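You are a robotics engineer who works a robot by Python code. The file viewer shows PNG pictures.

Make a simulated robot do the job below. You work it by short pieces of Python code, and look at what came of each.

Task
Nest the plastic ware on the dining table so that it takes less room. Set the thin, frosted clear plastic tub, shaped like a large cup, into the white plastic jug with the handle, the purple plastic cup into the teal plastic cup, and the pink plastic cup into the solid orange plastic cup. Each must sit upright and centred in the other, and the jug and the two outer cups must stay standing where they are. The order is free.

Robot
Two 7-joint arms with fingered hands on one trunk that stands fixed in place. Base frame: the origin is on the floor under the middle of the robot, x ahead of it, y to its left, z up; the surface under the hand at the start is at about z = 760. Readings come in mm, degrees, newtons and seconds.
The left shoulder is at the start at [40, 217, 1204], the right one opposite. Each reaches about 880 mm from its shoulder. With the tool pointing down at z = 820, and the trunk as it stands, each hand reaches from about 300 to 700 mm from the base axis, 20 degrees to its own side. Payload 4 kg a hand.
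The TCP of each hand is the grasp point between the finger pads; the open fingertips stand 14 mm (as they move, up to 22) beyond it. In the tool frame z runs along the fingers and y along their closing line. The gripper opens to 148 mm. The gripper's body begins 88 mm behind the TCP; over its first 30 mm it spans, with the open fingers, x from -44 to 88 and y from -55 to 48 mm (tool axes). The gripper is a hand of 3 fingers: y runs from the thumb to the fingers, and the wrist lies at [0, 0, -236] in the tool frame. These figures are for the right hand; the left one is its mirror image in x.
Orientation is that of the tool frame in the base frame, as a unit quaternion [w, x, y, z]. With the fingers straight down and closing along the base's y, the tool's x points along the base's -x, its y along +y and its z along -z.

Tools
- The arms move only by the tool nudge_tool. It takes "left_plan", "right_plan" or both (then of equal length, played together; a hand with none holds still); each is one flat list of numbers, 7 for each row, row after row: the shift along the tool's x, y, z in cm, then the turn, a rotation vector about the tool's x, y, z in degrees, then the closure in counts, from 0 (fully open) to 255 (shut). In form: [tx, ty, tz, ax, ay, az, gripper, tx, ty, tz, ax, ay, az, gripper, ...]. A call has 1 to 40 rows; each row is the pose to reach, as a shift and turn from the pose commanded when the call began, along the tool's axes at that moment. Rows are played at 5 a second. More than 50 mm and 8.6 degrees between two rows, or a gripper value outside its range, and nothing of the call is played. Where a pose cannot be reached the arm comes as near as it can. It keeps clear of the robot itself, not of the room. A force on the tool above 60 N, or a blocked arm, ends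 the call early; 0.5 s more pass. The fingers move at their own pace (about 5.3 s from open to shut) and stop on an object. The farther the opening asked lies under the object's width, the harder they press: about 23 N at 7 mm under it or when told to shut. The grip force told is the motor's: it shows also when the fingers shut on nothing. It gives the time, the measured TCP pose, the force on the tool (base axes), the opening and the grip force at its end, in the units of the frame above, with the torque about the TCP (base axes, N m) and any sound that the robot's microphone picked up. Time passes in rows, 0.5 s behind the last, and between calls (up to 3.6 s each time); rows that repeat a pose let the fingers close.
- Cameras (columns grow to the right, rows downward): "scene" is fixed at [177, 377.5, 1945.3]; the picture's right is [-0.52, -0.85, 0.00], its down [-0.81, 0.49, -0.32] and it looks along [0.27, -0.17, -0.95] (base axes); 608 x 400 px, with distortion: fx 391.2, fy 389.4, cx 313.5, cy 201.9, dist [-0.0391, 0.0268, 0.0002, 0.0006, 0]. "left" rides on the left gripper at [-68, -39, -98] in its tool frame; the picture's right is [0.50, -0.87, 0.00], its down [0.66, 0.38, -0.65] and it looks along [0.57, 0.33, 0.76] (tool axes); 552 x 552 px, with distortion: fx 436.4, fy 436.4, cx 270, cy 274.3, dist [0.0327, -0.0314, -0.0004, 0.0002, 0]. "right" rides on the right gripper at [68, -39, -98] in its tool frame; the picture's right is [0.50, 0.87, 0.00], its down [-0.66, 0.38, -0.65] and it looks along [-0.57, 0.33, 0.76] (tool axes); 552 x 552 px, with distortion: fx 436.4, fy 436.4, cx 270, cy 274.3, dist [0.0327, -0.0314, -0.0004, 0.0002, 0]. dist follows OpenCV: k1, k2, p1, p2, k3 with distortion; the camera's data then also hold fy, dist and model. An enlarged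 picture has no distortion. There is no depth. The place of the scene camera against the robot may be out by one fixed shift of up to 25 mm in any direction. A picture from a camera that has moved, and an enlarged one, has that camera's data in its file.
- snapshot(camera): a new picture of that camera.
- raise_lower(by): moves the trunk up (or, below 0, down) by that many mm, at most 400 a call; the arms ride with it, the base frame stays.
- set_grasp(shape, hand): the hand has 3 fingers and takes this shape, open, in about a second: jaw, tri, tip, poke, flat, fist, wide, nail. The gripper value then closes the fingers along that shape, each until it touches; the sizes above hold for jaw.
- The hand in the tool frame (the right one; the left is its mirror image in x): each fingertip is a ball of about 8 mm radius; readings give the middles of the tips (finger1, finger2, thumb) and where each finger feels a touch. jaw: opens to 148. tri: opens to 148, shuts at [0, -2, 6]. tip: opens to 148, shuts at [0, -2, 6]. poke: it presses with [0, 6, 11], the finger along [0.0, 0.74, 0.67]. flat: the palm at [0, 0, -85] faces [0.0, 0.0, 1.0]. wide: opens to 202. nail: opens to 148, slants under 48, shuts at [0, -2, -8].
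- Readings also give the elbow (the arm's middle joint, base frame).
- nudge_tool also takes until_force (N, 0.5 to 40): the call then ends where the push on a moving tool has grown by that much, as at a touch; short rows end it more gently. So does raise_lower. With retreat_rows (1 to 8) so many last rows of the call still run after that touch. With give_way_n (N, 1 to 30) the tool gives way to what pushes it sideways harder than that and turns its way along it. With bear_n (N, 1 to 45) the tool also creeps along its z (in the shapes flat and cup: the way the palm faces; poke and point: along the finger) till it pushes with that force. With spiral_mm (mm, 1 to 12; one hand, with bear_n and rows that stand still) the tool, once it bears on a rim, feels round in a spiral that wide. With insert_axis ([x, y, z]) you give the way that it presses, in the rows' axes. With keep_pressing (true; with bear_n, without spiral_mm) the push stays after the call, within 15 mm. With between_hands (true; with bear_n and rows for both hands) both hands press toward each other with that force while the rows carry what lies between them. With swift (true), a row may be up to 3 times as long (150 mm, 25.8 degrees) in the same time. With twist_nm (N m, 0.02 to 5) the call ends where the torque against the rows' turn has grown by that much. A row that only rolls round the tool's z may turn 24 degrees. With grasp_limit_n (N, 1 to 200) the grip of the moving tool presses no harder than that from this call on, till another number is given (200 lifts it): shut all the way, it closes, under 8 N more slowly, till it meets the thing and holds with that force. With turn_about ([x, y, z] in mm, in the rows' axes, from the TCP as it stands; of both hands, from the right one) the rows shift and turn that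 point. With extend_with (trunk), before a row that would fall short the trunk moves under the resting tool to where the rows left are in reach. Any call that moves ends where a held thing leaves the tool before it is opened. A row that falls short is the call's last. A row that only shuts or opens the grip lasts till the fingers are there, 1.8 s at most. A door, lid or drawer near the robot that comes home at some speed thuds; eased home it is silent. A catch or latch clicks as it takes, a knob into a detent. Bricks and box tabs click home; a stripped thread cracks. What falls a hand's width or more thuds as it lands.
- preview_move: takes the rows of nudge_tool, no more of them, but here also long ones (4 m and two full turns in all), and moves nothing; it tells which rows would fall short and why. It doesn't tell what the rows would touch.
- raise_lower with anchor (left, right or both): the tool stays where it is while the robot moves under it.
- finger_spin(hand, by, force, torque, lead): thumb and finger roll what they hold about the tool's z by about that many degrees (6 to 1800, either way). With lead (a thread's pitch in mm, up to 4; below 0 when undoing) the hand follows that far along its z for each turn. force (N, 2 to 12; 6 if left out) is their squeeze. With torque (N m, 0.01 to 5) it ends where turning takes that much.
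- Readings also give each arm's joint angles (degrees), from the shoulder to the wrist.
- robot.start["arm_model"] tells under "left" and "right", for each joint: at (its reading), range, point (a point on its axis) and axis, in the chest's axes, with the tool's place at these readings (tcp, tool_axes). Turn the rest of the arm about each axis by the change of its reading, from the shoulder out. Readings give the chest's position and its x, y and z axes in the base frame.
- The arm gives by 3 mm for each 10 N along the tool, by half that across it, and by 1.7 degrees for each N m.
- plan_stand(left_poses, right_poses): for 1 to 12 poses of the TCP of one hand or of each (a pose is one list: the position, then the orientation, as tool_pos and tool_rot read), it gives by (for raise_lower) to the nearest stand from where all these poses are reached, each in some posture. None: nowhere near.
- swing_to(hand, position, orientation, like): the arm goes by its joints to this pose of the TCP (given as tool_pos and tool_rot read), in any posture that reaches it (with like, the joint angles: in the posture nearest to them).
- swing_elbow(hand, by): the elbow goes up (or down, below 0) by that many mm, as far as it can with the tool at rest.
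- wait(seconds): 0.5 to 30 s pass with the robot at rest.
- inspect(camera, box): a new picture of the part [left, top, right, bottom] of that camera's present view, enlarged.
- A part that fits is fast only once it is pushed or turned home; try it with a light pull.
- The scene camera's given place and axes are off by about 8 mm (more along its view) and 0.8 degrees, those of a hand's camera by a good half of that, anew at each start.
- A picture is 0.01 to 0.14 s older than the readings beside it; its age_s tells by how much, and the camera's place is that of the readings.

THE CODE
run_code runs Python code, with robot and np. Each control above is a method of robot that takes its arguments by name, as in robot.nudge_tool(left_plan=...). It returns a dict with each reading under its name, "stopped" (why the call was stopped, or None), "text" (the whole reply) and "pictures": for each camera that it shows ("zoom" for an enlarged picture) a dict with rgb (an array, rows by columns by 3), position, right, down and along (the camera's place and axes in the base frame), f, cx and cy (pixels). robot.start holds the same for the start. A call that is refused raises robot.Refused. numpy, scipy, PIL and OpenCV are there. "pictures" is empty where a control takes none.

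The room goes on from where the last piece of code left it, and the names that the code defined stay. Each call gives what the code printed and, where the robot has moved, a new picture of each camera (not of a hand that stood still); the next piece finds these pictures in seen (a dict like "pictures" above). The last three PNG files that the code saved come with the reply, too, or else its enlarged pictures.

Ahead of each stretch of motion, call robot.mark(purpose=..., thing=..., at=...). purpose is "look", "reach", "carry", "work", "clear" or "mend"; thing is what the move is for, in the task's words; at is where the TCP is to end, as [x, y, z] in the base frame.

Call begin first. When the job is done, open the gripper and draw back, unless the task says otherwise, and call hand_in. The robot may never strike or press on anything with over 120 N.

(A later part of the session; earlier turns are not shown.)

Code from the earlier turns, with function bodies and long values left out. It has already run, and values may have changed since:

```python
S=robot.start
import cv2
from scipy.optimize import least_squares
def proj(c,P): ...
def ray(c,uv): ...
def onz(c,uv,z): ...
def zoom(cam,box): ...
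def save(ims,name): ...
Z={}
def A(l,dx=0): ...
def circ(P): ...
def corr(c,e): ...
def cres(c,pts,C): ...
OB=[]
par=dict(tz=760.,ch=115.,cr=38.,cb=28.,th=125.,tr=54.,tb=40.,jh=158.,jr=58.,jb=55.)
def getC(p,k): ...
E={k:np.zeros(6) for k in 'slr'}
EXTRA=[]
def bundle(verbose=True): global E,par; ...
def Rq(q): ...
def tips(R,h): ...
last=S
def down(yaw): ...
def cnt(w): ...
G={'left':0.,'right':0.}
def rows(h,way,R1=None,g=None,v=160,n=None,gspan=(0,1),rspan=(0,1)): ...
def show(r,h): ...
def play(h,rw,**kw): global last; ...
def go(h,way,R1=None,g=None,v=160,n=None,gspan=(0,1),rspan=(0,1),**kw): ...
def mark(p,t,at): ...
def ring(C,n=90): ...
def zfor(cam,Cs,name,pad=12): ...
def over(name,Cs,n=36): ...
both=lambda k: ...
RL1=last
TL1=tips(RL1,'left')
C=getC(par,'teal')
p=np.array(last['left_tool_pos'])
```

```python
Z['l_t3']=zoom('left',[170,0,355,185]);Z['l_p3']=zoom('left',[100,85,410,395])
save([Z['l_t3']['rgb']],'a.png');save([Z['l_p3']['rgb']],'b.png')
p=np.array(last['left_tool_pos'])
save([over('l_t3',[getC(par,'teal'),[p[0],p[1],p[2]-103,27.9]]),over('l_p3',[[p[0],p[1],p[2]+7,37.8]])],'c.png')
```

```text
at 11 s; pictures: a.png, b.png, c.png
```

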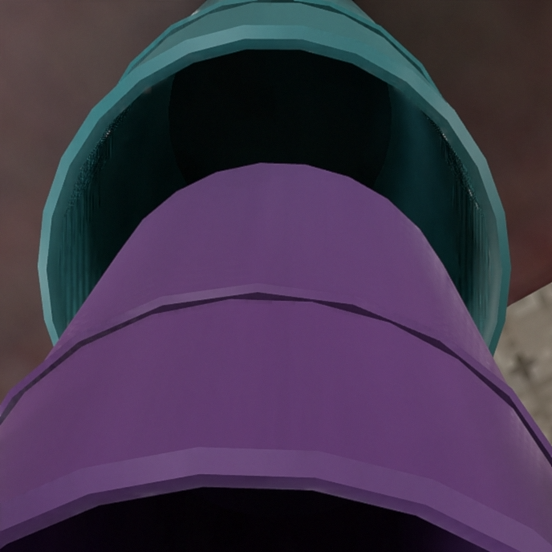

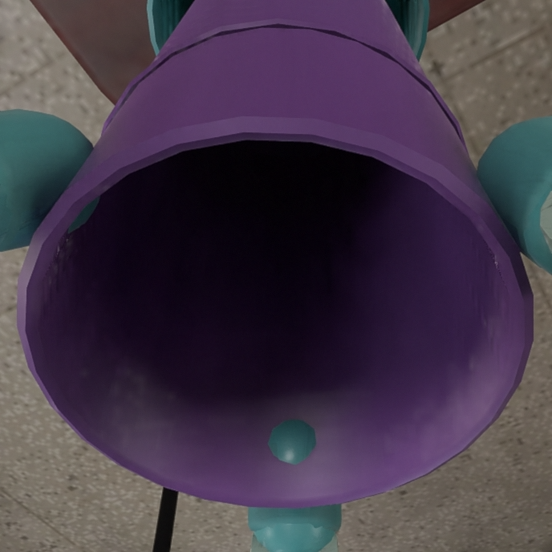

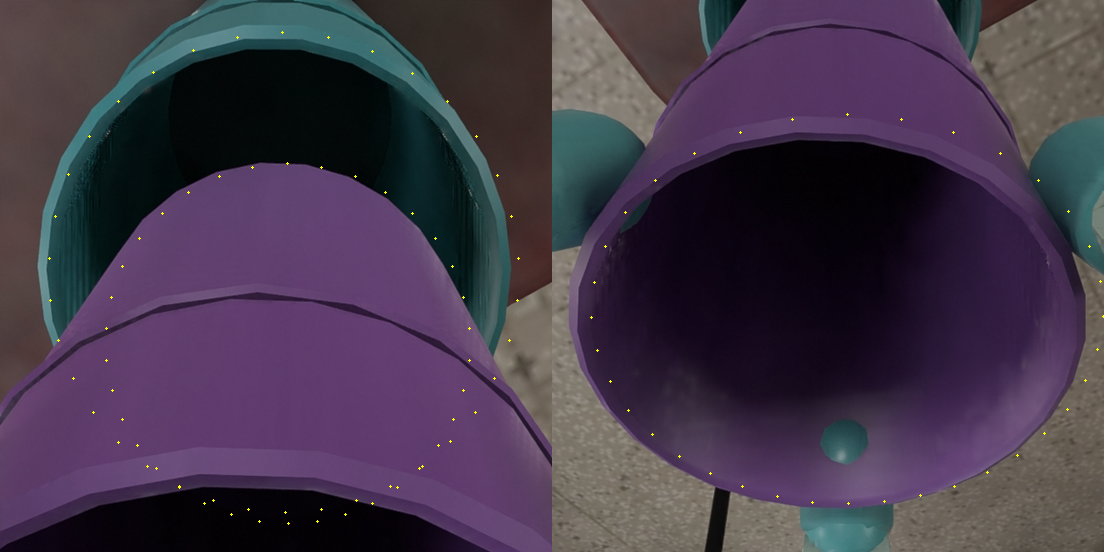

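```python
tp=A([(38,265),(43,210),(62,153),(100,100),(152,57),(210,32),(275,24),(340,34),(400,62),(450,108),(487,162),(507,220),(511,275),(503,325),(44,315)])
OB.append(('l','l_t3','teal',tp));bundle()
def fitc(name,pts,C0,free=(0,1,2)):
    c=corr(Z[name],E[name[0]]);C=np.array(C0,float);fr=list(free)
    def f(x):
        D=C.copy();D[fr]=x;return cres(c,pts,D)
    s=least_squares(f,C[fr]);C[fr]=s.x;print(name,C,'rms',round(float(np.std(s.fun)),2));return C
rp=A([(17,310),(22,260),(50,205),(100,160),(160,130),(225,117),(290,117),(350,127),(420,155),(480,198),(520,250),(534,305),(527,360),(500,412),(455,457),(400,487),(340,504),(280,508),(210,500),(140,477),(85,440),(40,385)])
H=fitc('l_p3',rp,[p[0],p[1],p[2]+7,37.8])
B=fitc('l_t3',A([(143,218),(178,190),(215,171),(260,163),(305,164),(350,176),(385,196),(420,228)]),[p[0],p[1],H[2]-110,27.9],(0,1))
T=fitc('l_t3',tp,getC(par,'teal'),(0,1));print(p)
```

```text
cost 64.10658777314576 278
{'tz': (759.4, 1.6), 'ch': (110.4, 1.2), 'cr': (38.0, 0.1), 'cb': (28.0, 0.3), 'th': (124.6, 1.1), 'tr': (55.1, 0.3), 'tb': (40.0, 0.3), 'jh': (169.2, 3.4), 'jr': (57.1, 0.4), 'jb': (50.7, 1.8), 'tubx': (586.6, 1.1), 'tuby': (-119.5, 1.2), 'jugx': (459.1, 1.4), 'jugy': (-262.2, 2.7), 'pinkx': (439.5, 0.9), 'pinky': (-10.4, 0.9), 'purx': (449.6, 0.7), 'pury': (270.1, 0.6), 'tealx': (467.6, 0.8), 'tealy': (600.3, 0.7), 'orx': (439.8, 0.8), 'ory': (139.8, 0.7)}
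s [3.01, -2.23, -1.62, -0.52, -0.59, -0.38]
l [2.31, -2.04, 4.6, -0.22, 0.0, 0.24]
r [1.05, 3.44, -3.78, 0.01, -0.17, 0.06]
l_p3 [465.1 602.8 998.8  37.8] rms 2.62
l_t3 [464.4 601.4 888.8  27.9] rms 0.43
l_t3 [467.6 600.3 869.8  38. ] rms 0.61
[463.  600.4 990.5]
at 11 s; pictures: none, as the robot has not moved
```

```python
def line(h,way,R1=None,step=4.8):
    p0=np.array(last[h+'_tool_pos']);R0=Rq(last[h+'_tool_rot'])
    P=np.vstack([p0]+[np.array(w,float) for w in way]);L=np.r_[0,np.cumsum(np.linalg.norm(np.diff(P,axis=0),axis=1))]
    n=int(min(40,np.ceil(L[-1]/step)));rv=np.zeros(3) if R1 is None else (R0.inv()*R1).as_rotvec(degrees=True)
    return np.array([[*(R0.inv().apply(np.array([np.interp(i/n*L[-1],L,P[:,j]) for j in range(3)])-p0)/10),*(rv*min(1,i/n*L[-1]/L[1])),G[h]] for i in range(1,n+1)])
play('left',line('left',[[465.7,598.4,972],[465.7,598.4,886]]),until_force=2.5);print(last['stopped'])
```

```text
t: 14.8
left_tool_pos: [466.5, 599.9, 918.2]
left_tool_rot: [-0.001, -0.001, 1.0, 0.0]
left_ft_force: [-0.3, 0.7, -0.4]
left_wrist_torque: [-0.05, 0.03, 0.01]
left_grip_width: 66.2
left_grasp_force: 8.2
left_shape: jaw
left_fingertips: [[-34.9, 19.9, 6.1], [35.1, 20.7, 5.2], [0.1, -39.4, 5.8]]
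left_touch: [[-30.1, 17.6, 5.1], [30.2, 17.6, 5.5], [0.5, -34.2, 4.1]]
left_joint angles: [88.0, 70.8, -96.4, 67.5, -117.4, 98.3, -123.4]
left_elbow: [189.9, 550.4, 1197.7]
left joints allow a turn about the tool's z of: [50.0, -300.0]
chest position: [5.1, 2.5, 1203.2]
stopped in row 17 (left hand): the force on the tool changed by as much as was asked; the commanded pose now lies on the row's line, as far along as the tool got
stopped in row 17 (left hand): the force on the tool changed by as much as was asked; the commanded pose now lies on the row's line, as far along as the tool got
at 15 s; pictures: scene, left
```

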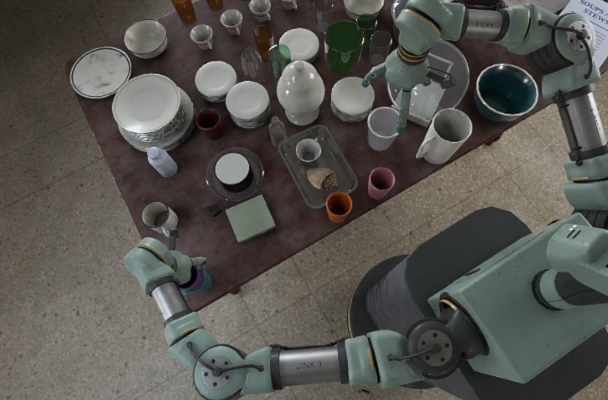

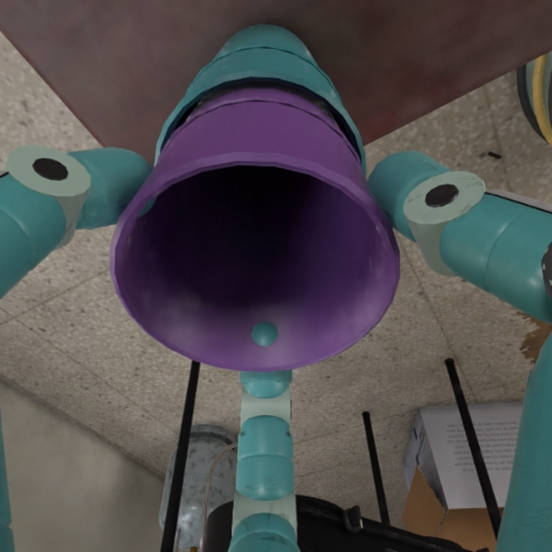

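```python
Z['l_t4']=zoom('left',[145,10,380,245]);p=np.array(last['left_tool_pos'])
Z['s_t4']=zoom('scene',[165,250,230,300])
save([over('l_t4',both('teal'))],'a.png');save([over('s_t4',both('teal')+[[p[0]+2.1,p[1]+2.4,p[2]+8.3,38]])],'b.png')
```

```text
at 15 s; pictures: a.png, b.png
```

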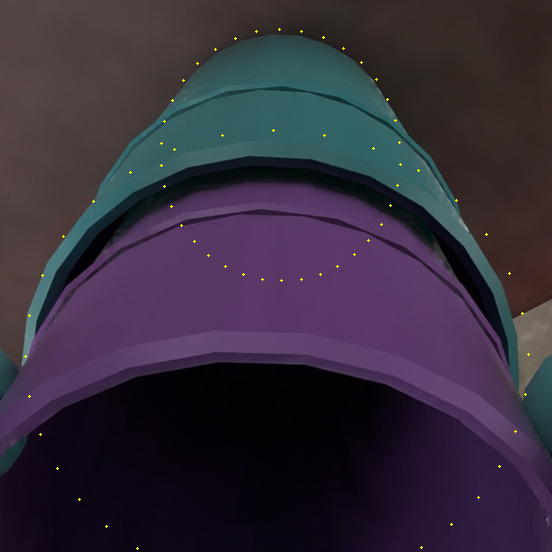

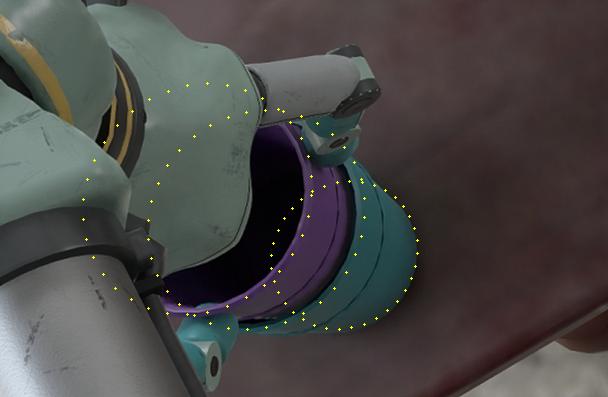

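```python
play('left',line('left',[[p[0]-0.7,p[1]-0.5,886]],step=4),until_force=5);print(last['stopped'])
```

```text
t: 16.0
left_tool_pos: [468.5, 599.0, 915.8]
left_tool_rot: [-0.001, -0.001, 1.0, 0.0]
left_ft_force: [0.2, -0.5, 0.0]
left_wrist_torque: [0.02, 0.03, 0.0]
left_grip_width: 66.2
left_grasp_force: 7.9
left_shape: jaw
left_fingertips: [[-36.2, 19.8, 5.5], [34.5, 20.4, 4.9], [0.1, -39.4, 5.8]]
left_touch: [[-29.7, 18.4, 5.4], [30.2, 18.0, 4.8], [0.2, -33.4, 5.3]]
left_joint angles: [87.6, 70.5, -96.3, 67.3, -117.3, 97.9, -123.2]
left_elbow: [188.8, 551.3, 1195.7]
left joints allow a turn about the tool's z of: [50.0, -300.0]
chest position: [5.0, 2.3, 1203.2]
stopped in row 4 (left hand): the force on the tool changed by as much as was asked; the commanded pose now lies on the row's line, as far along as the tool got
stopped in row 4 (left hand): the force on the tool changed by as much as was asked; the commanded pose now lies on the row's line, as far along as the tool got
at 16 s; pictures: scene
```

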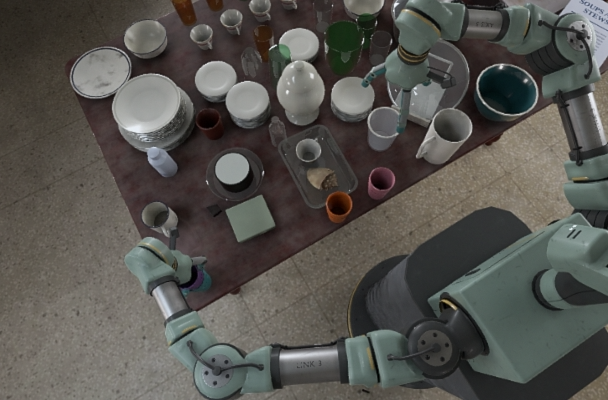

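```python
Z['l_t5']=zoom('left',[145,10,380,245]);p=np.array(last['left_tool_pos'])
Z['s_t5']=zoom('scene',[165,250,230,300]);Z['l_p5']=zoom('left',[100,85,410,395])
def gam(im,g=.5): return (255*(im/255.)**g).astype(np.uint8)
save([gam(Z['l_t5']['rgb'],.7),gam(Z['l_p5']['rgb'])],'a.png');save([gam(Z['s_t5']['rgb'],.7)],'b.png')
save([gam(Z['l_pur']['rgb'],.4),gam(Z['l_pur2']['rgb'],.4)],'c.png')
```

```text
at 16 s; pictures: a.png, b.png, c.png
```

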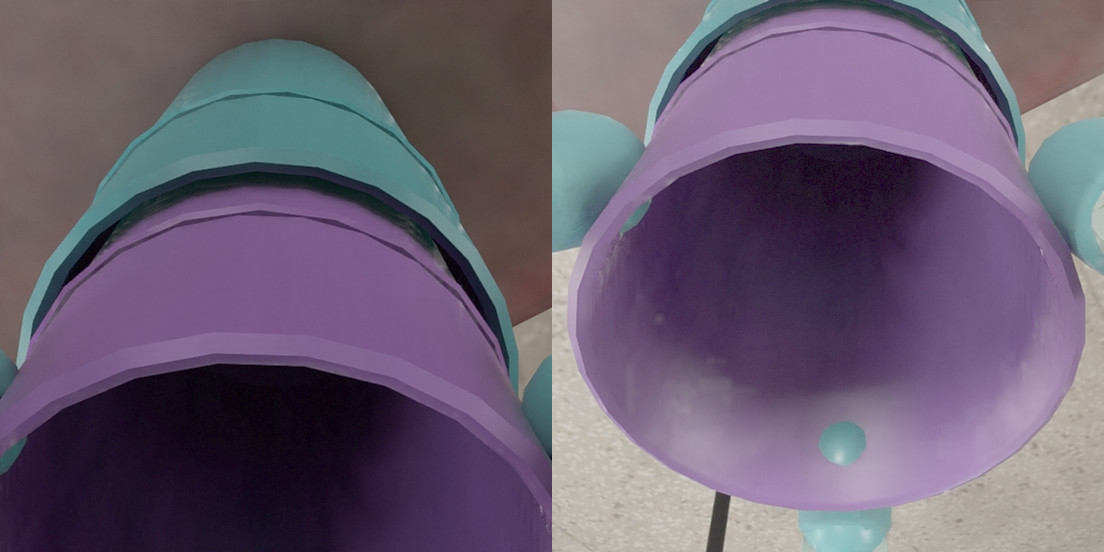

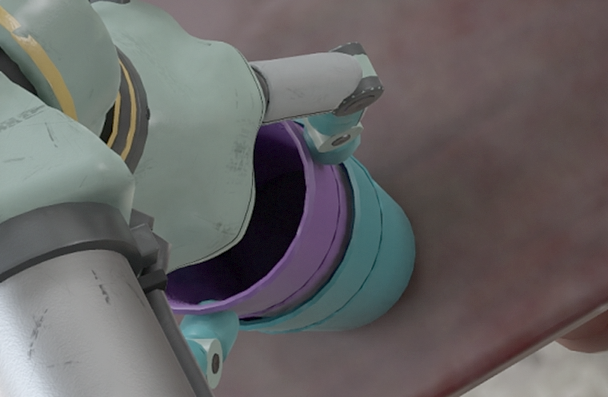

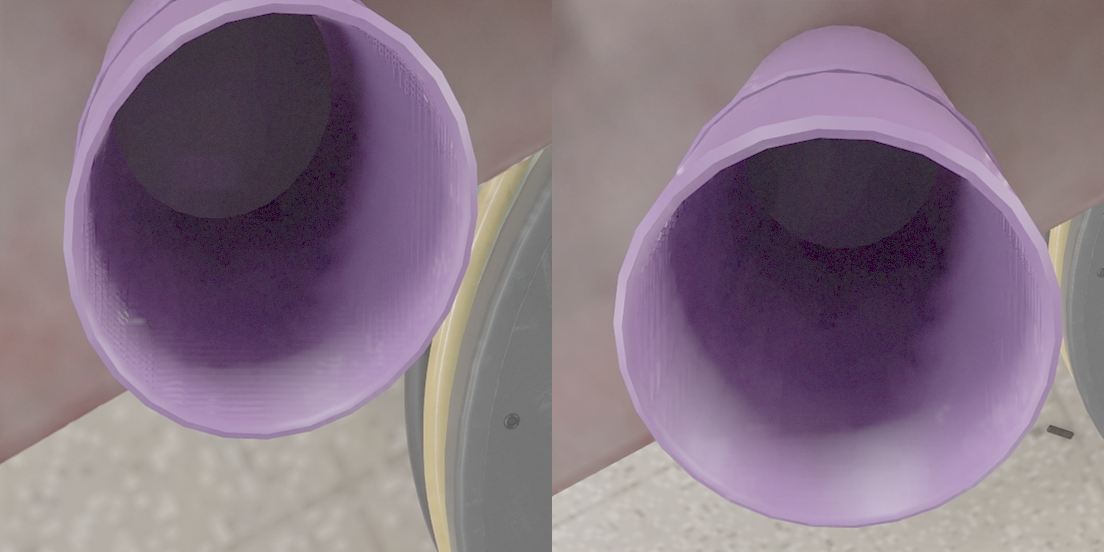

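```python
a=fitc('l_t5',A([(30,335),(50,287),(85,243),(130,203),(185,175),(252,163),(320,166),(385,187),(440,228),(480,283),(503,335)]),[468,600,871,36.6])
a=fitc('l_t5',A([(30,335),(50,287),(85,243),(130,203),(185,175),(252,163),(320,166),(385,187),(440,228),(480,283),(503,335)]),[468,600,871,36.6],(0,1))
b=fitc('l_t5',A([(45,415),(120,377),(210,353),(305,354),(400,377),(480,422),(540,480)]),[468,600,925,36.6],(0,1))
c=fitc('l_t5',A([(195,73),(220,53),(248,42),(277,39),(305,43),(333,53),(358,72)]),getC(par,'teal_b'),(0,1))
H=fitc('l_p5',rp+[-1,2],[p[0],p[1],p[2]+7,38])
fitc('l_pur',A([(120,165),(160,205),(215,218),(270,203),(312,160),(332,100),(325,40)]),[449.6,270.1,765,26],(2,3))
```

```text
l_t5 [466.4 602.7 867.7  36.6] rms 2.1
l_t5 [467.1 602.2 871.   36.6] rms 2.77
l_t5 [467.8 602.2 925.   36.6] rms 3.53
l_t5 [466.9 602.2 759.4  28. ] rms 0.42
l_p5 [467.7 602.8 922.2  38. ] rms 2.38
l_pur [449.6 270.1 759.4  25.8] rms 0.81
at 16 s; pictures: none, as the robot has not moved
```

```python
p=np.array(last['left_tool_pos'])
mark('clear','purple plastic cup',[p[0],p[1],1060])
g=cnt(104)
rw,_=rows('left',[[p[0],p[1],1060]],v=120);rw[:,6]=g
play('left',np.vstack([[[0,0,0,0,0,0,g]]*2,rw]));
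```

```text
t: 20.3
left_tool_pos: [466.4, 598.9, 1061.5]
left_tool_rot: [-0.001, -0.001, 1.0, 0.0]
left_ft_force: [-0.3, 0.1, 0.2]
left_wrist_torque: [0.02, 0.02, 0.01]
left_grip_width: 101.6
left_grasp_force: 0.0
left_shape: jaw
left_fingertips: [[-50.9, 29.7, 5.1], [52.4, 29.9, 6.3], [0.2, -60.0, 6.0]]
left_joint angles: [110.0, 69.4, -101.2, 66.0, -129.7, 123.5, -136.7]
left_elbow: [190.3, 549.5, 1250.9]
left joints allow a turn about the tool's z of: [40.0, -320.0]
chest position: [4.9, 2.1, 1203.2]
at 20 s; pictures: scene, left
```

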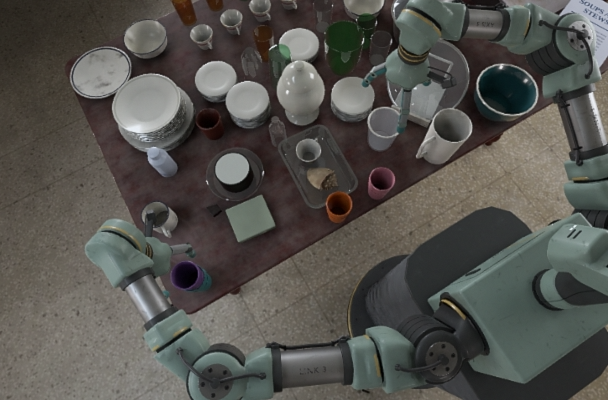

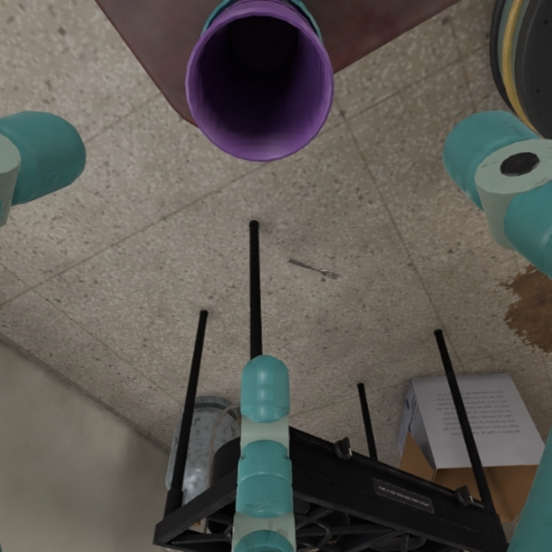

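```python
Z['l_t6']=zoom('left',[170,0,350,180]);Z['s_t6']=zoom('scene',[160,250,225,300])
Cs=[[467,602,869.8,38],[467,602,922,38]]
save([over('l_t6',Cs),over('s_t6',Cs+[[467,602,759.4,28]])],'a.png')
```

```text
at 20 s; pictures: a.png
```

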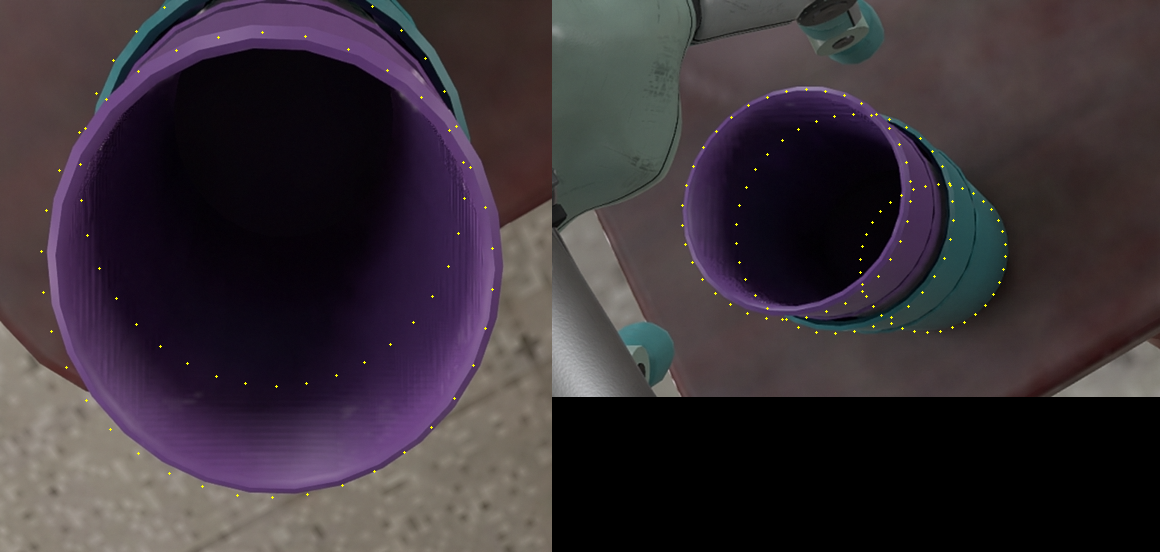

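```python
C=getC(par,'pink')
mark('reach','pink plastic cup',[C[0],C[1],C[2]-6])
go('right',[[C[0],C[1],1060],[C[0],C[1],C[2]+45]],down(0),cnt(104));
zfor('right',both('pink'),'r_pink2');Z['r_f1']=robot.snapshot(camera='right')['pictures']['right'];RR1=last
save([over('r_pink2',both('pink'))],'a.png')
print(proj(corr(Z['r_f1'],E['r']),tips(last,'right')))
```

```text
t: 23.3
right_tool_pos: [438.1, -11.3, 917.7]
right_tool_rot: [0.0, 0.0, 1.0, 0.002]
right_ft_force: [0.4, -0.5, 0.3]
right_wrist_torque: [0.0, 0.01, -0.02]
right_grip_width: 102.8
right_grasp_force: 0.0
right_shape: jaw
right_fingertips: [[52.2, 30.1, 5.8], [-50.9, 29.6, 5.7], [0.0, -59.8, 6.2]]
right_joint angles: [83.7, 16.6, -90.9, 105.1, -131.2, 107.5, 144.3]
right_elbow: [396.1, -288.8, 1164.4]
right joints allow a turn about the tool's z of: [50.0, -330.0]
chest position: [4.7, 2.1, 1203.2]
[[476.7 137.5]
 [272.5 358.1]
 [ 70.3 138.9]]
at 23 s; pictures: scene, right, a.png
```

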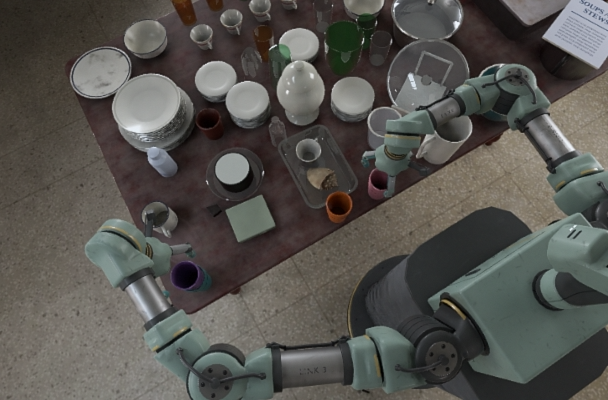

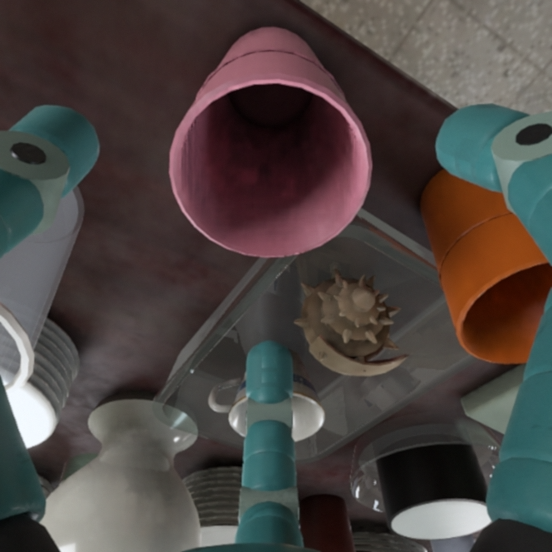

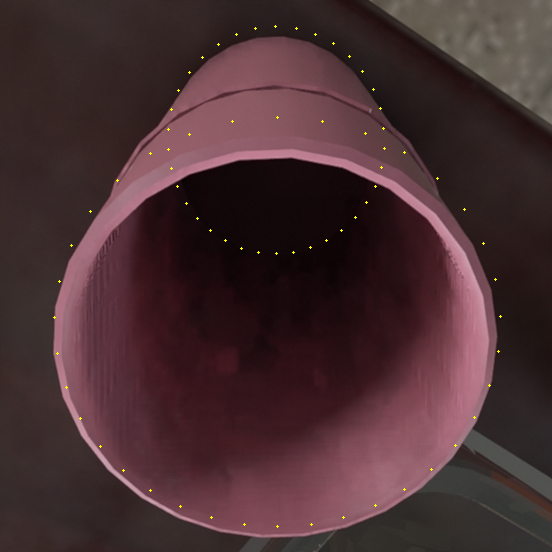

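```python
OB.append(('r','r_pink2','pink',A([(53,345),(58,290),(80,238),(115,197),(160,163),(225,143),(290,139),(350,151),(410,180),(455,222),(485,275),(497,332),(490,390),(466,445),(425,490),(375,521),(315,536),(255,537),(195,523),(140,495),(95,452),(64,400)])))
OB.append(('r','r_pink2','pink_b',A([(195,77),(220,52),(250,40),(278,37),(308,42),(335,56),(355,75)])))
TR1=tips(RR1,'right')
EXTRA.append(lambda p,e:((proj(corr(Z['r_f1'],e['r']),TR1)-[[472,143],[269,363],[64,142]])/[[5,5],[1.5,3],[5,5]]).ravel())
bundle()
save([over('r_pink2',both('pink')),over('r_f1',both('or')+both('tub'))],'a.png')
```

```text
cost 86.35477496089825 313
{'tz': (759.2, 1.3), 'ch': (110.9, 1.1), 'cr': (37.9, 0.1), 'cb': (27.7, 0.2), 'th': (123.6, 1.0), 'tr': (55.2, 0.2), 'tb': (40.2, 0.3), 'jh': (170.0, 3.4), 'jr': (56.8, 0.3), 'jb': (50.1, 1.7), 'tubx': (587.0, 0.8), 'tuby': (-118.6, 0.6), 'jugx': (459.4, 1.3), 'jugy': (-259.8, 2.3), 'pinkx': (440.2, 0.6), 'pinky': (-9.0, 0.5), 'purx': (450.0, 0.6), 'pury': (270.4, 0.5), 'tealx': (467.9, 0.6), 'tealy': (600.6, 0.5), 'orx': (440.3, 0.6), 'ory': (140.3, 0.5)}
s [6.54, -3.99, 0.03, -0.6, -0.8, -0.38]
l [1.91, -2.0, 4.26, -0.23, -0.0, 0.24]
r [2.74, 0.76, -4.11, -0.41, -0.31, 0.06]
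at 23 s; pictures: a.png
```

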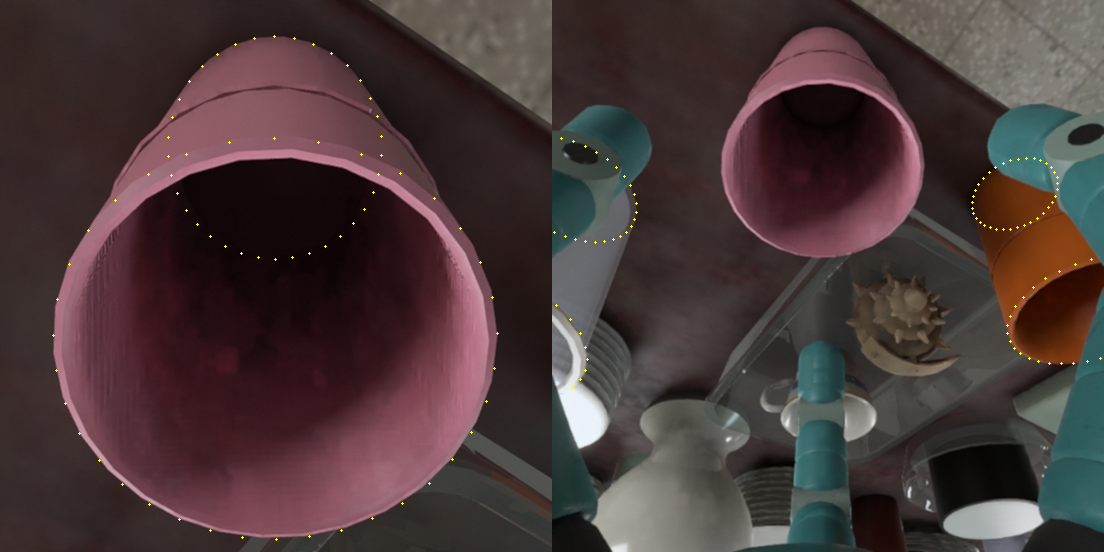

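```python
C=getC(par,'pink')
go('right',[[C[0],C[1],C[2]+20],[C[0],C[1],C[2]-7]],down(0),cnt(94),v=70)
if not last['stopped']:
    play('right',[[0,0,0,0,0,0,cnt(55)]]*3,grasp_limit_n=8)
```

```text
t: 24.7
right_tool_pos: [440.2, -9.3, 863.1]
right_tool_rot: [0.0, 0.0, 1.0, 0.002]
right_ft_force: [-0.3, 0.2, -1.0]
right_wrist_torque: [0.01, 0.0, -0.02]
right_grip_width: 92.6
right_grasp_force: 0.0
right_shape: jaw
right_fingertips: [[47.3, 26.7, 6.2], [-47.1, 26.8, 6.5], [-0.2, -54.4, 6.5]]
right_joint angles: [78.1, 15.8, -93.5, 102.0, -135.2, 103.3, 144.8]
right_elbow: [389.1, -289.4, 1127.2]
right joints allow a turn about the tool's z of: [50.0, -330.0]
chest position: [4.7, 2.2, 1203.2]
t: 26.1
right_tool_pos: [440.2, -9.3, 863.1]
right_tool_rot: [0.0, 0.0, 1.0, 0.002]
right_ft_force: [-0.5, -0.6, -0.8]
right_mean force: [0.01, 0.29, 0.05]
right_wrist_torque: [0.03, 0.03, 0.0]
right_grip_width: 66.2
right_grasp_force: 7.8
right_shape: jaw
right_fingertips: [[34.6, 20.0, 5.5], [-34.5, 19.6, 5.9], [-0.1, -41.7, 5.8]]
right_touch: [[30.2, 17.9, 4.3], [-31.1, 17.8, 5.2], [-0.5, -35.4, 4.4]]
right_joint angles: [78.1, 15.8, -93.5, 102.0, -135.2, 103.2, 144.8]
right_elbow: [389.1, -289.4, 1127.2]
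right joints allow a turn about the tool's z of: [50.0, -330.0]
chest position: [4.7, 2.1, 1203.2]
at 26 s; pictures: scene, right
```

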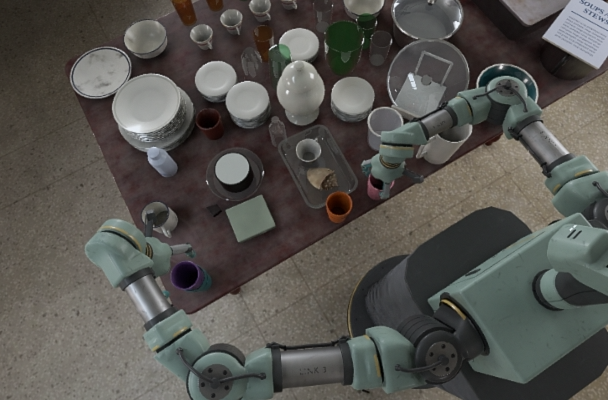

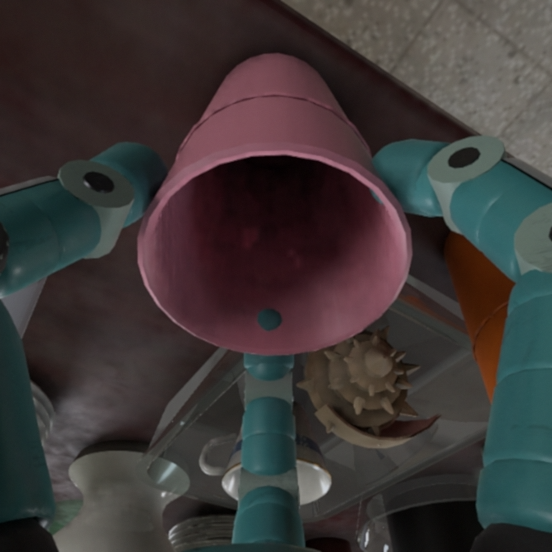

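```python
C=getC(par,'or')
mark('carry','pink plastic cup',[C[0],C[1],915])
p=np.array(last['right_tool_pos'])
rw,W=rows('right',[[p[0],p[1],1012],[C[0],C[1]-15,1016],[C[0],C[1],992]],down(0),v=120);print(W)
play('right',rw)
p=np.array(last['right_tool_pos'])
Z['r_t3']=zoom('right',[180,0,365,185]);Z['r_p3']=zoom('right',[120,85,430,395])
save([over('r_t3',[getC(par,'or'),[p[0],p[1],p[2]-103,27.9]]),over('r_p3',[[p[0],p[1],p[2]+7,37.8]])],'c.png')
```

```text
[[ 440.2   -9.3  867.7]
 [ 440.2   -9.   881.2]
 [ 440.2   -7.9  902.6]
 [ 440.2   -4.8  930.4]
 [ 440.2    2.5  962.1]
 [ 440.2   18.1  993.3]
 [ 440.2   46.5 1012.5]
 [ 440.2   78.9 1013.9]
 [ 440.3  106.7 1010.8]
 [ 440.3  126.9 1003.9]
 [ 440.3  137.6  995.7]
 [ 440.3  140.3  992. ]]
t: 28.9
right_tool_pos: [439.6, 141.9, 991.0]
right_tool_rot: [-0.003, 0.001, 1.0, -0.002]
right_ft_force: [0.1, 0.8, 0.2]
right_wrist_torque: [-0.01, -0.01, 0.04]
right_grip_width: 66.1
right_grasp_force: 7.5
right_shape: jaw
right_fingertips: [[34.6, 20.0, 5.5], [-34.5, 19.6, 5.9], [-0.1, -41.7, 5.8]]
right_touch: [[29.2, 17.8, 4.9], [-29.6, 17.4, 4.4], [0.5, -34.5, 5.4]]
right_joint angles: [92.2, -7.7, -87.9, 80.8, -125.1, 112.8, 141.6]
right_elbow: [399.6, -137.2, 1219.0]
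right joints allow a turn about the tool's z of: [50.0, -320.0]
chest position: [4.9, 3.8, 1204.1]
at 29 s; pictures: scene, right, c.png
```

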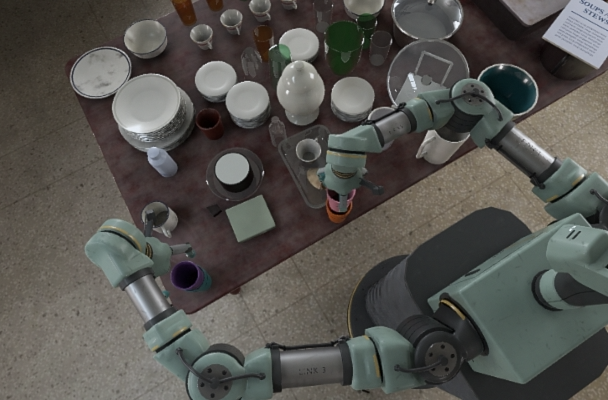

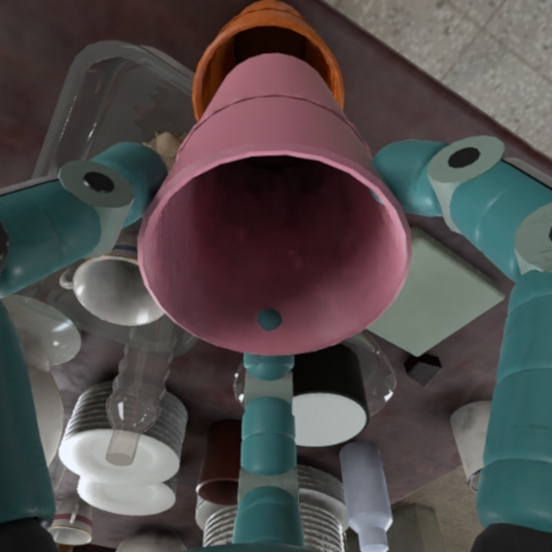

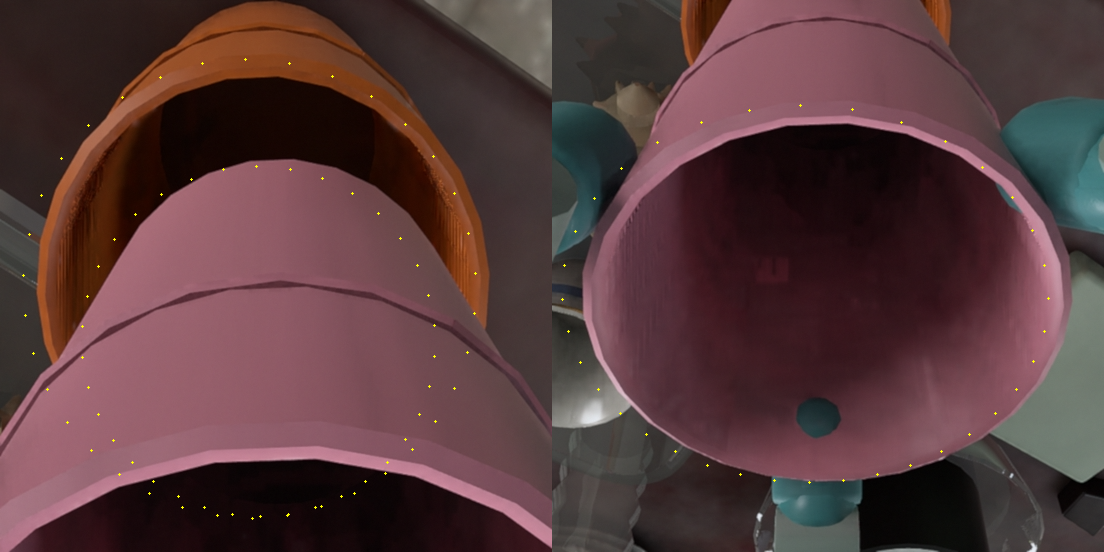

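```python
tp=A([(37,285),(41,235),(56,187),(82,143),(120,105),(165,74),(215,58),(270,52),(325,62),(378,86),(425,122),(460,168),(482,220),(489,275),(486,325),(42,335)])
rp=A([(584,280),(591,235),(615,190),(660,150),(715,120),(775,103),(840,100),(905,110),(965,135),(1020,177),(1055,225),(1071,278),(1066,330),(1042,380),(1000,425),(950,457),(890,476),(825,481),(765,474),(705,453),(655,422),(615,378),(591,330)],552)
H=fitc('r_p3',rp,[p[0],p[1],p[2]+7,37.9])
B=fitc('r_t3',A([(160,200),(198,176),(245,160),(293,159),(340,168),(378,187),(408,213)]),[p[0],p[1],H[2]-110,27.9],(0,1))
T=fitc('r_t3',tp,getC(par,'or'),(0,1));fitc('r_t3',tp,getC(par,'or'));print(p)
fitc('r_t3',A([(200,22),(225,8),(255,1),(285,2),(310,10),(330,22)]),getC(par,'or_b'),(0,1))
for k in ('r_t3','r_p3'):print(Rq(last['right_tool_rot']).inv().apply(Z[k]['position']-p))
print(Rq(RR1['right_tool_rot']).inv().apply(Z['r_f1']['position']-RR1['right_tool_pos']))
```

```text
r_p3 [437.4 144.5 997.9  37.9] rms 2.43
r_t3 [437.  143.9 887.9  27.9] rms 0.57
r_t3 [438.4 141.9 870.2  37.9] rms 0.49
r_t3 [438.4 141.9 870.2  37.9] rms 0.49
[439.6 141.9 991. ]
r_t3 [439.  141.9 759.2  27.7] rms 0.17
[ 68.6 -39.4 -97. ]
[ 68.6 -39.4 -97. ]
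[ 66.4 -39.6 -96.8]
at 29 s; pictures: none, as the robot has not moved
```

```python
q=p[:2]+[1.2,-2.3]
play('right',line('right',[[*q,972],[*q,888]]),until_force=5);print(last['stopped'])
p=np.array(last['right_tool_pos'])
Z['r_t5']=zoom('right',[155,10,390,245]);Z['s_o5']=zoom('scene',[305,175,375,230])
save([gam(Z['r_t5']['rgb'],.7),gam(Z['s_o5']['rgb'],.7)],'a.png')
```

```text
t: 32.9
right_tool_pos: [441.8, 138.1, 919.3]
right_tool_rot: [-0.003, 0.001, 1.0, -0.002]
right_ft_force: [1.0, 0.8, -0.7]
right_wrist_torque: [-0.02, -0.02, 0.01]
right_grip_width: 65.3
right_grasp_force: 8.5
right_shape: jaw
right_fingertips: [[35.5, 19.8, 5.0], [-34.5, 19.6, 5.9], [-0.4, -38.6, 6.7]]
right_touch: [[30.5, 17.0, 5.0], [-30.4, 17.7, 5.1], [0.4, -33.9, 5.0]]
right_joint angles: [84.7, -7.4, -91.7, 80.3, -129.1, 107.0, 143.8]
right_elbow: [397.7, -141.9, 1167.6]
right joints allow a turn about the tool's z of: [50.0, -320.0]
chest position: [5.2, 3.8, 1204.1]
stopped in row 18 (right hand): the force on the tool changed by as much as was asked; the commanded pose now lies on the row's line, as far along as the tool got
stopped in row 18 (right hand): the force on the tool changed by as much as was asked; the commanded pose now lies on the row's line, as far along as the tool got
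at 33 s; pictures: scene, right, a.png
```

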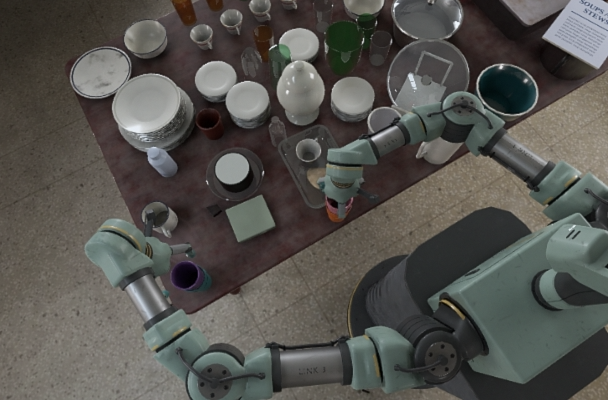

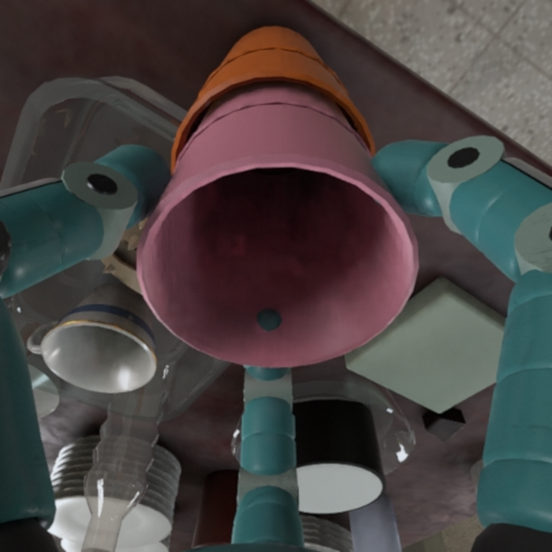

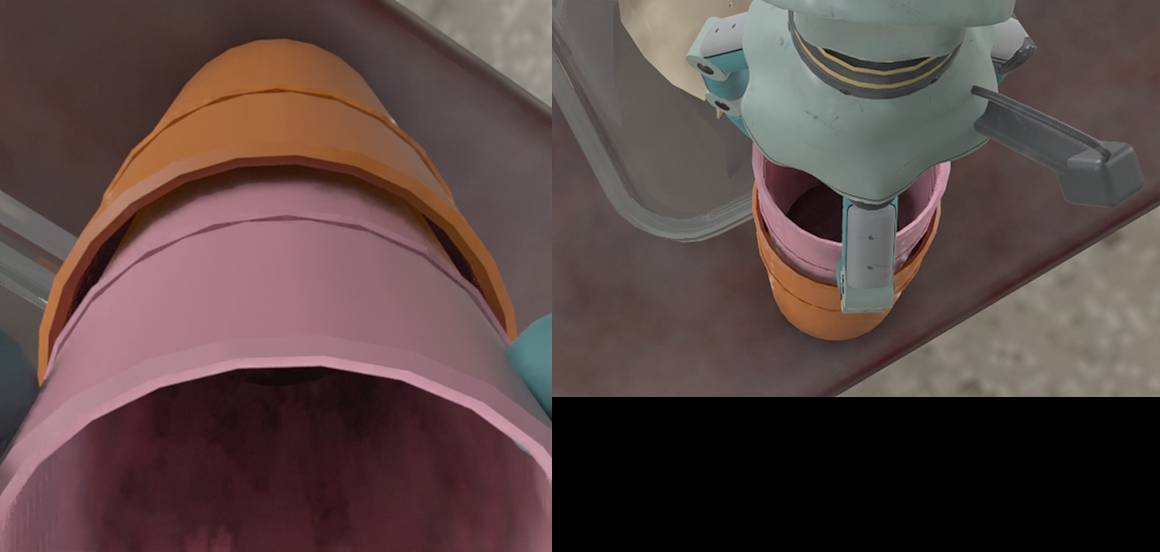

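```python
Z['s_n']=zoom('scene',[320,20,500,140]);save([Z['s_n']['rgb']],'a.png')
pts=A([(279,125),(290,155),(345,183),(380,178),(408,155),(424,120),(425,90),(412,57),(388,40)])
for z in (780,820,860,900): print(z,circ(onz(corr(Z['s_all'],E['s']),pts,z)))
def tri(lst):
    M=np.zeros((3,3));b=np.zeros(3)
    for c,uv in lst:
        d=ray(c,uv)[0];d/=np.linalg.norm(d);Q=np.eye(3)-np.outer(d,d);M+=Q;b+=Q@c['position']
    return np.linalg.solve(M,b)
cs=corr(Z['s_all'],E['s']);cr=corr(S['pictures']['right'],E['r'])
print('bowls top',tri([(cs,(218,137)),(cr,(124,182))]),'urn top',tri([(cs,(124,85)),(cr,(210,400))]))
print('handle',onz(corr(Z['s_jug'],E['s']),[(840-608,212)],895),onz(corr(Z['s_jug'],E['s']),[(765-608,258)],880))
Ct=getC(par,'tub')
rw,W=rows('right',[[p[0],p[1],1015],[Ct[0],Ct[1],1015],[Ct[0],Ct[1],Ct[2]+45]],down(0),cnt(130));print(W)
print(robot.preview_move(right_plan=rw.ravel().tolist())['text'])
```

```text
780 [ 708.5 -390.4  165.6   11.5]
820 [ 690.2 -364.3  159.9   11.1]
860 [ 672.  -338.3  154.2   10.7]
900 [ 653.8 -312.2  148.5   10.3]
bowls top [ 755.4 -113.8  814. ] urn top [ 812.1   47.5 1017.8]
handle [[ 464.2 -210.8  895. ]] [[ 466.8 -168.3  880. ]]
[[ 441.9  138.   925. ]
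 [ 442.9  136.1  941.6]
 [ 447.8  127.5  966.4]
 [ 460.   105.9  991.2]
 [ 478.9   72.4 1007.2]
 [ 501.2   33.  1014.1]
 [ 524.5   -8.1 1014.5]
 [ 546.9  -47.7 1009.3]
 [ 566.4  -82.1  996. ]
 [ 579.8 -105.9  974. ]
 [ 585.6 -116.2  950.1]
 [ 586.9 -118.4  933.6]
 [ 587.  -118.6  927.9]]
every row is in reach
right fingertips at the last pose, as now bent (base frame): [[552.0, -98.0, 924.0], [622.0, -98.0, 924.0], [587.0, -157.0, 923.0]]
at 33 s; pictures: scene, a.png
```

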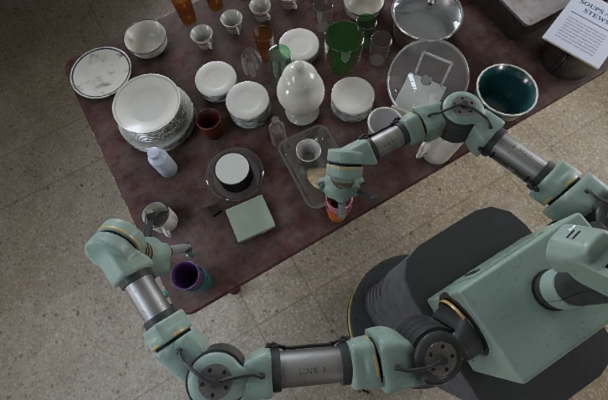

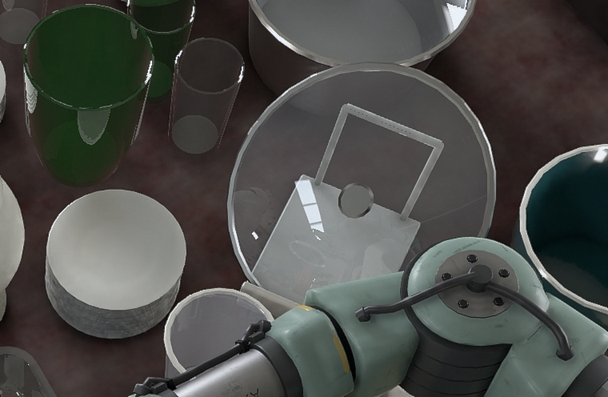

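```python
mark('clear','pink plastic cup',p)
play('right',[[0,0,0,0,0,0,cnt(102)]])
p=np.array(last['right_tool_pos'])
Z['r_t6']=zoom('right',[155,10,390,245]);Z['r_p6']=zoom('right',[120,85,430,395])
save([gam(Z['r_t6']['rgb'],.7),Z['r_p6']['rgb']],'a.png')
```

```text
t: 34.4
right_tool_pos: [442.3, 138.8, 920.3]
right_tool_rot: [-0.002, 0.001, 1.0, -0.002]
right_ft_force: [-0.1, -0.6, 0.8]
right_mean force: [-0.19, -0.27, -0.18]
right_wrist_torque: [0.02, 0.01, -0.01]
right_grip_width: 100.0
right_grasp_force: 0.1
right_shape: jaw
right_fingertips: [[50.9, 29.0, 5.7], [-50.9, 29.2, 5.6], [-0.1, -58.7, 5.3]]
right_joint angles: [84.8, -7.4, -91.6, 80.3, -129.1, 107.1, 143.8]
right_elbow: [397.7, -141.9, 1167.6]
right joints allow a turn about the tool's z of: [50.0, -320.0]
chest position: [4.8, 3.7, 1204.1]
at 34 s; pictures: scene, right, a.png
```

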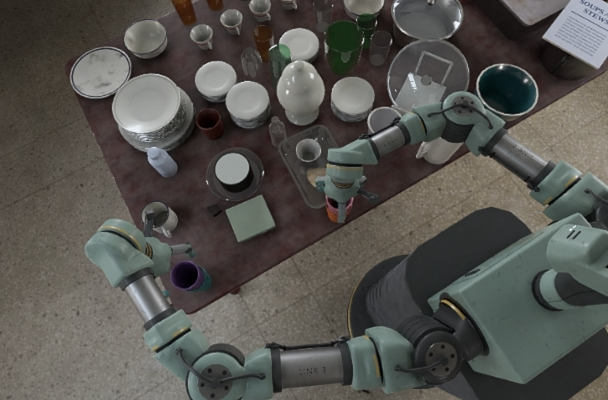

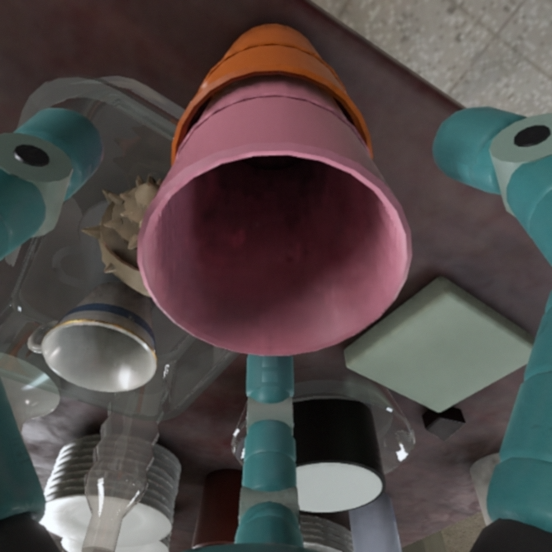

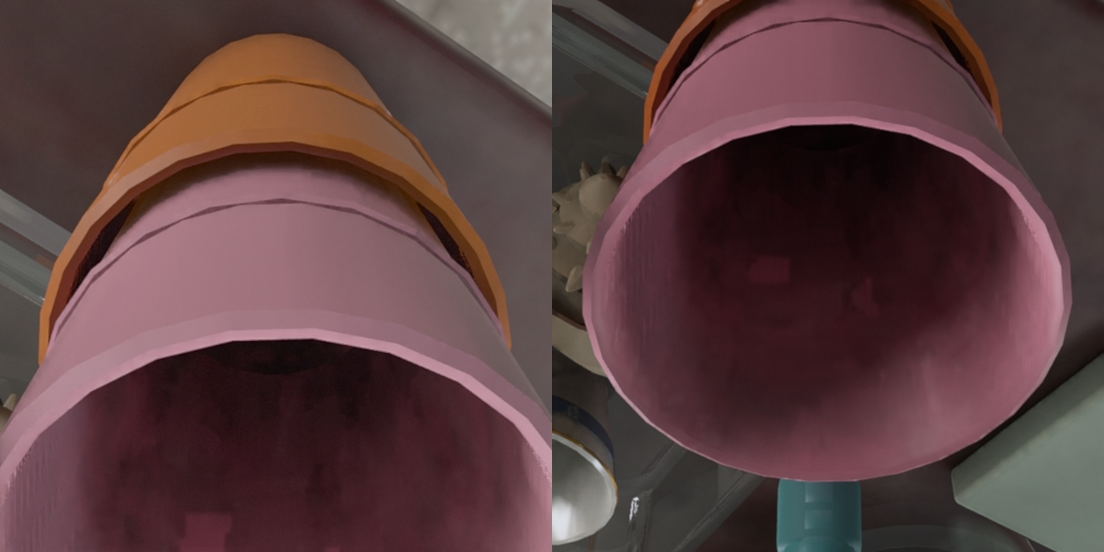

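```python
mark('reach','frosted clear plastic tub',[Ct[0],Ct[1],Ct[2]-3])
go('right',[[p[0],p[1],1015],[Ct[0],Ct[1],1015],[Ct[0],Ct[1],Ct[2]+50]],down(0),cnt(136));
zfor('right',both('tub'),'r_tub2')
save([over('r_tub2',both('tub'))],'a.png')
```

```text
t: 37.5
right_tool_pos: [586.3, -118.6, 932.2]
right_tool_rot: [0.001, 0.0, 1.0, 0.001]
right_ft_force: [-0.1, -0.8, 0.7]
right_wrist_torque: [0.0, 0.0, 0.03]
right_grip_width: 135.6
right_grasp_force: 0.0
right_shape: jaw
right_fingertips: [[66.0, 38.0, 5.4], [-66.0, 38.3, 6.8], [0.5, -75.9, 5.8]]
right_joint angles: [88.9, 21.7, -94.2, 74.7, -121.8, 102.3, 111.1]
right_elbow: [390.5, -322.0, 1195.6]
right joints allow a turn about the tool's z of: [80.0, -280.0]
chest position: [5.1, 2.0, 1203.0]
at 38 s; pictures: scene, right, a.png
```

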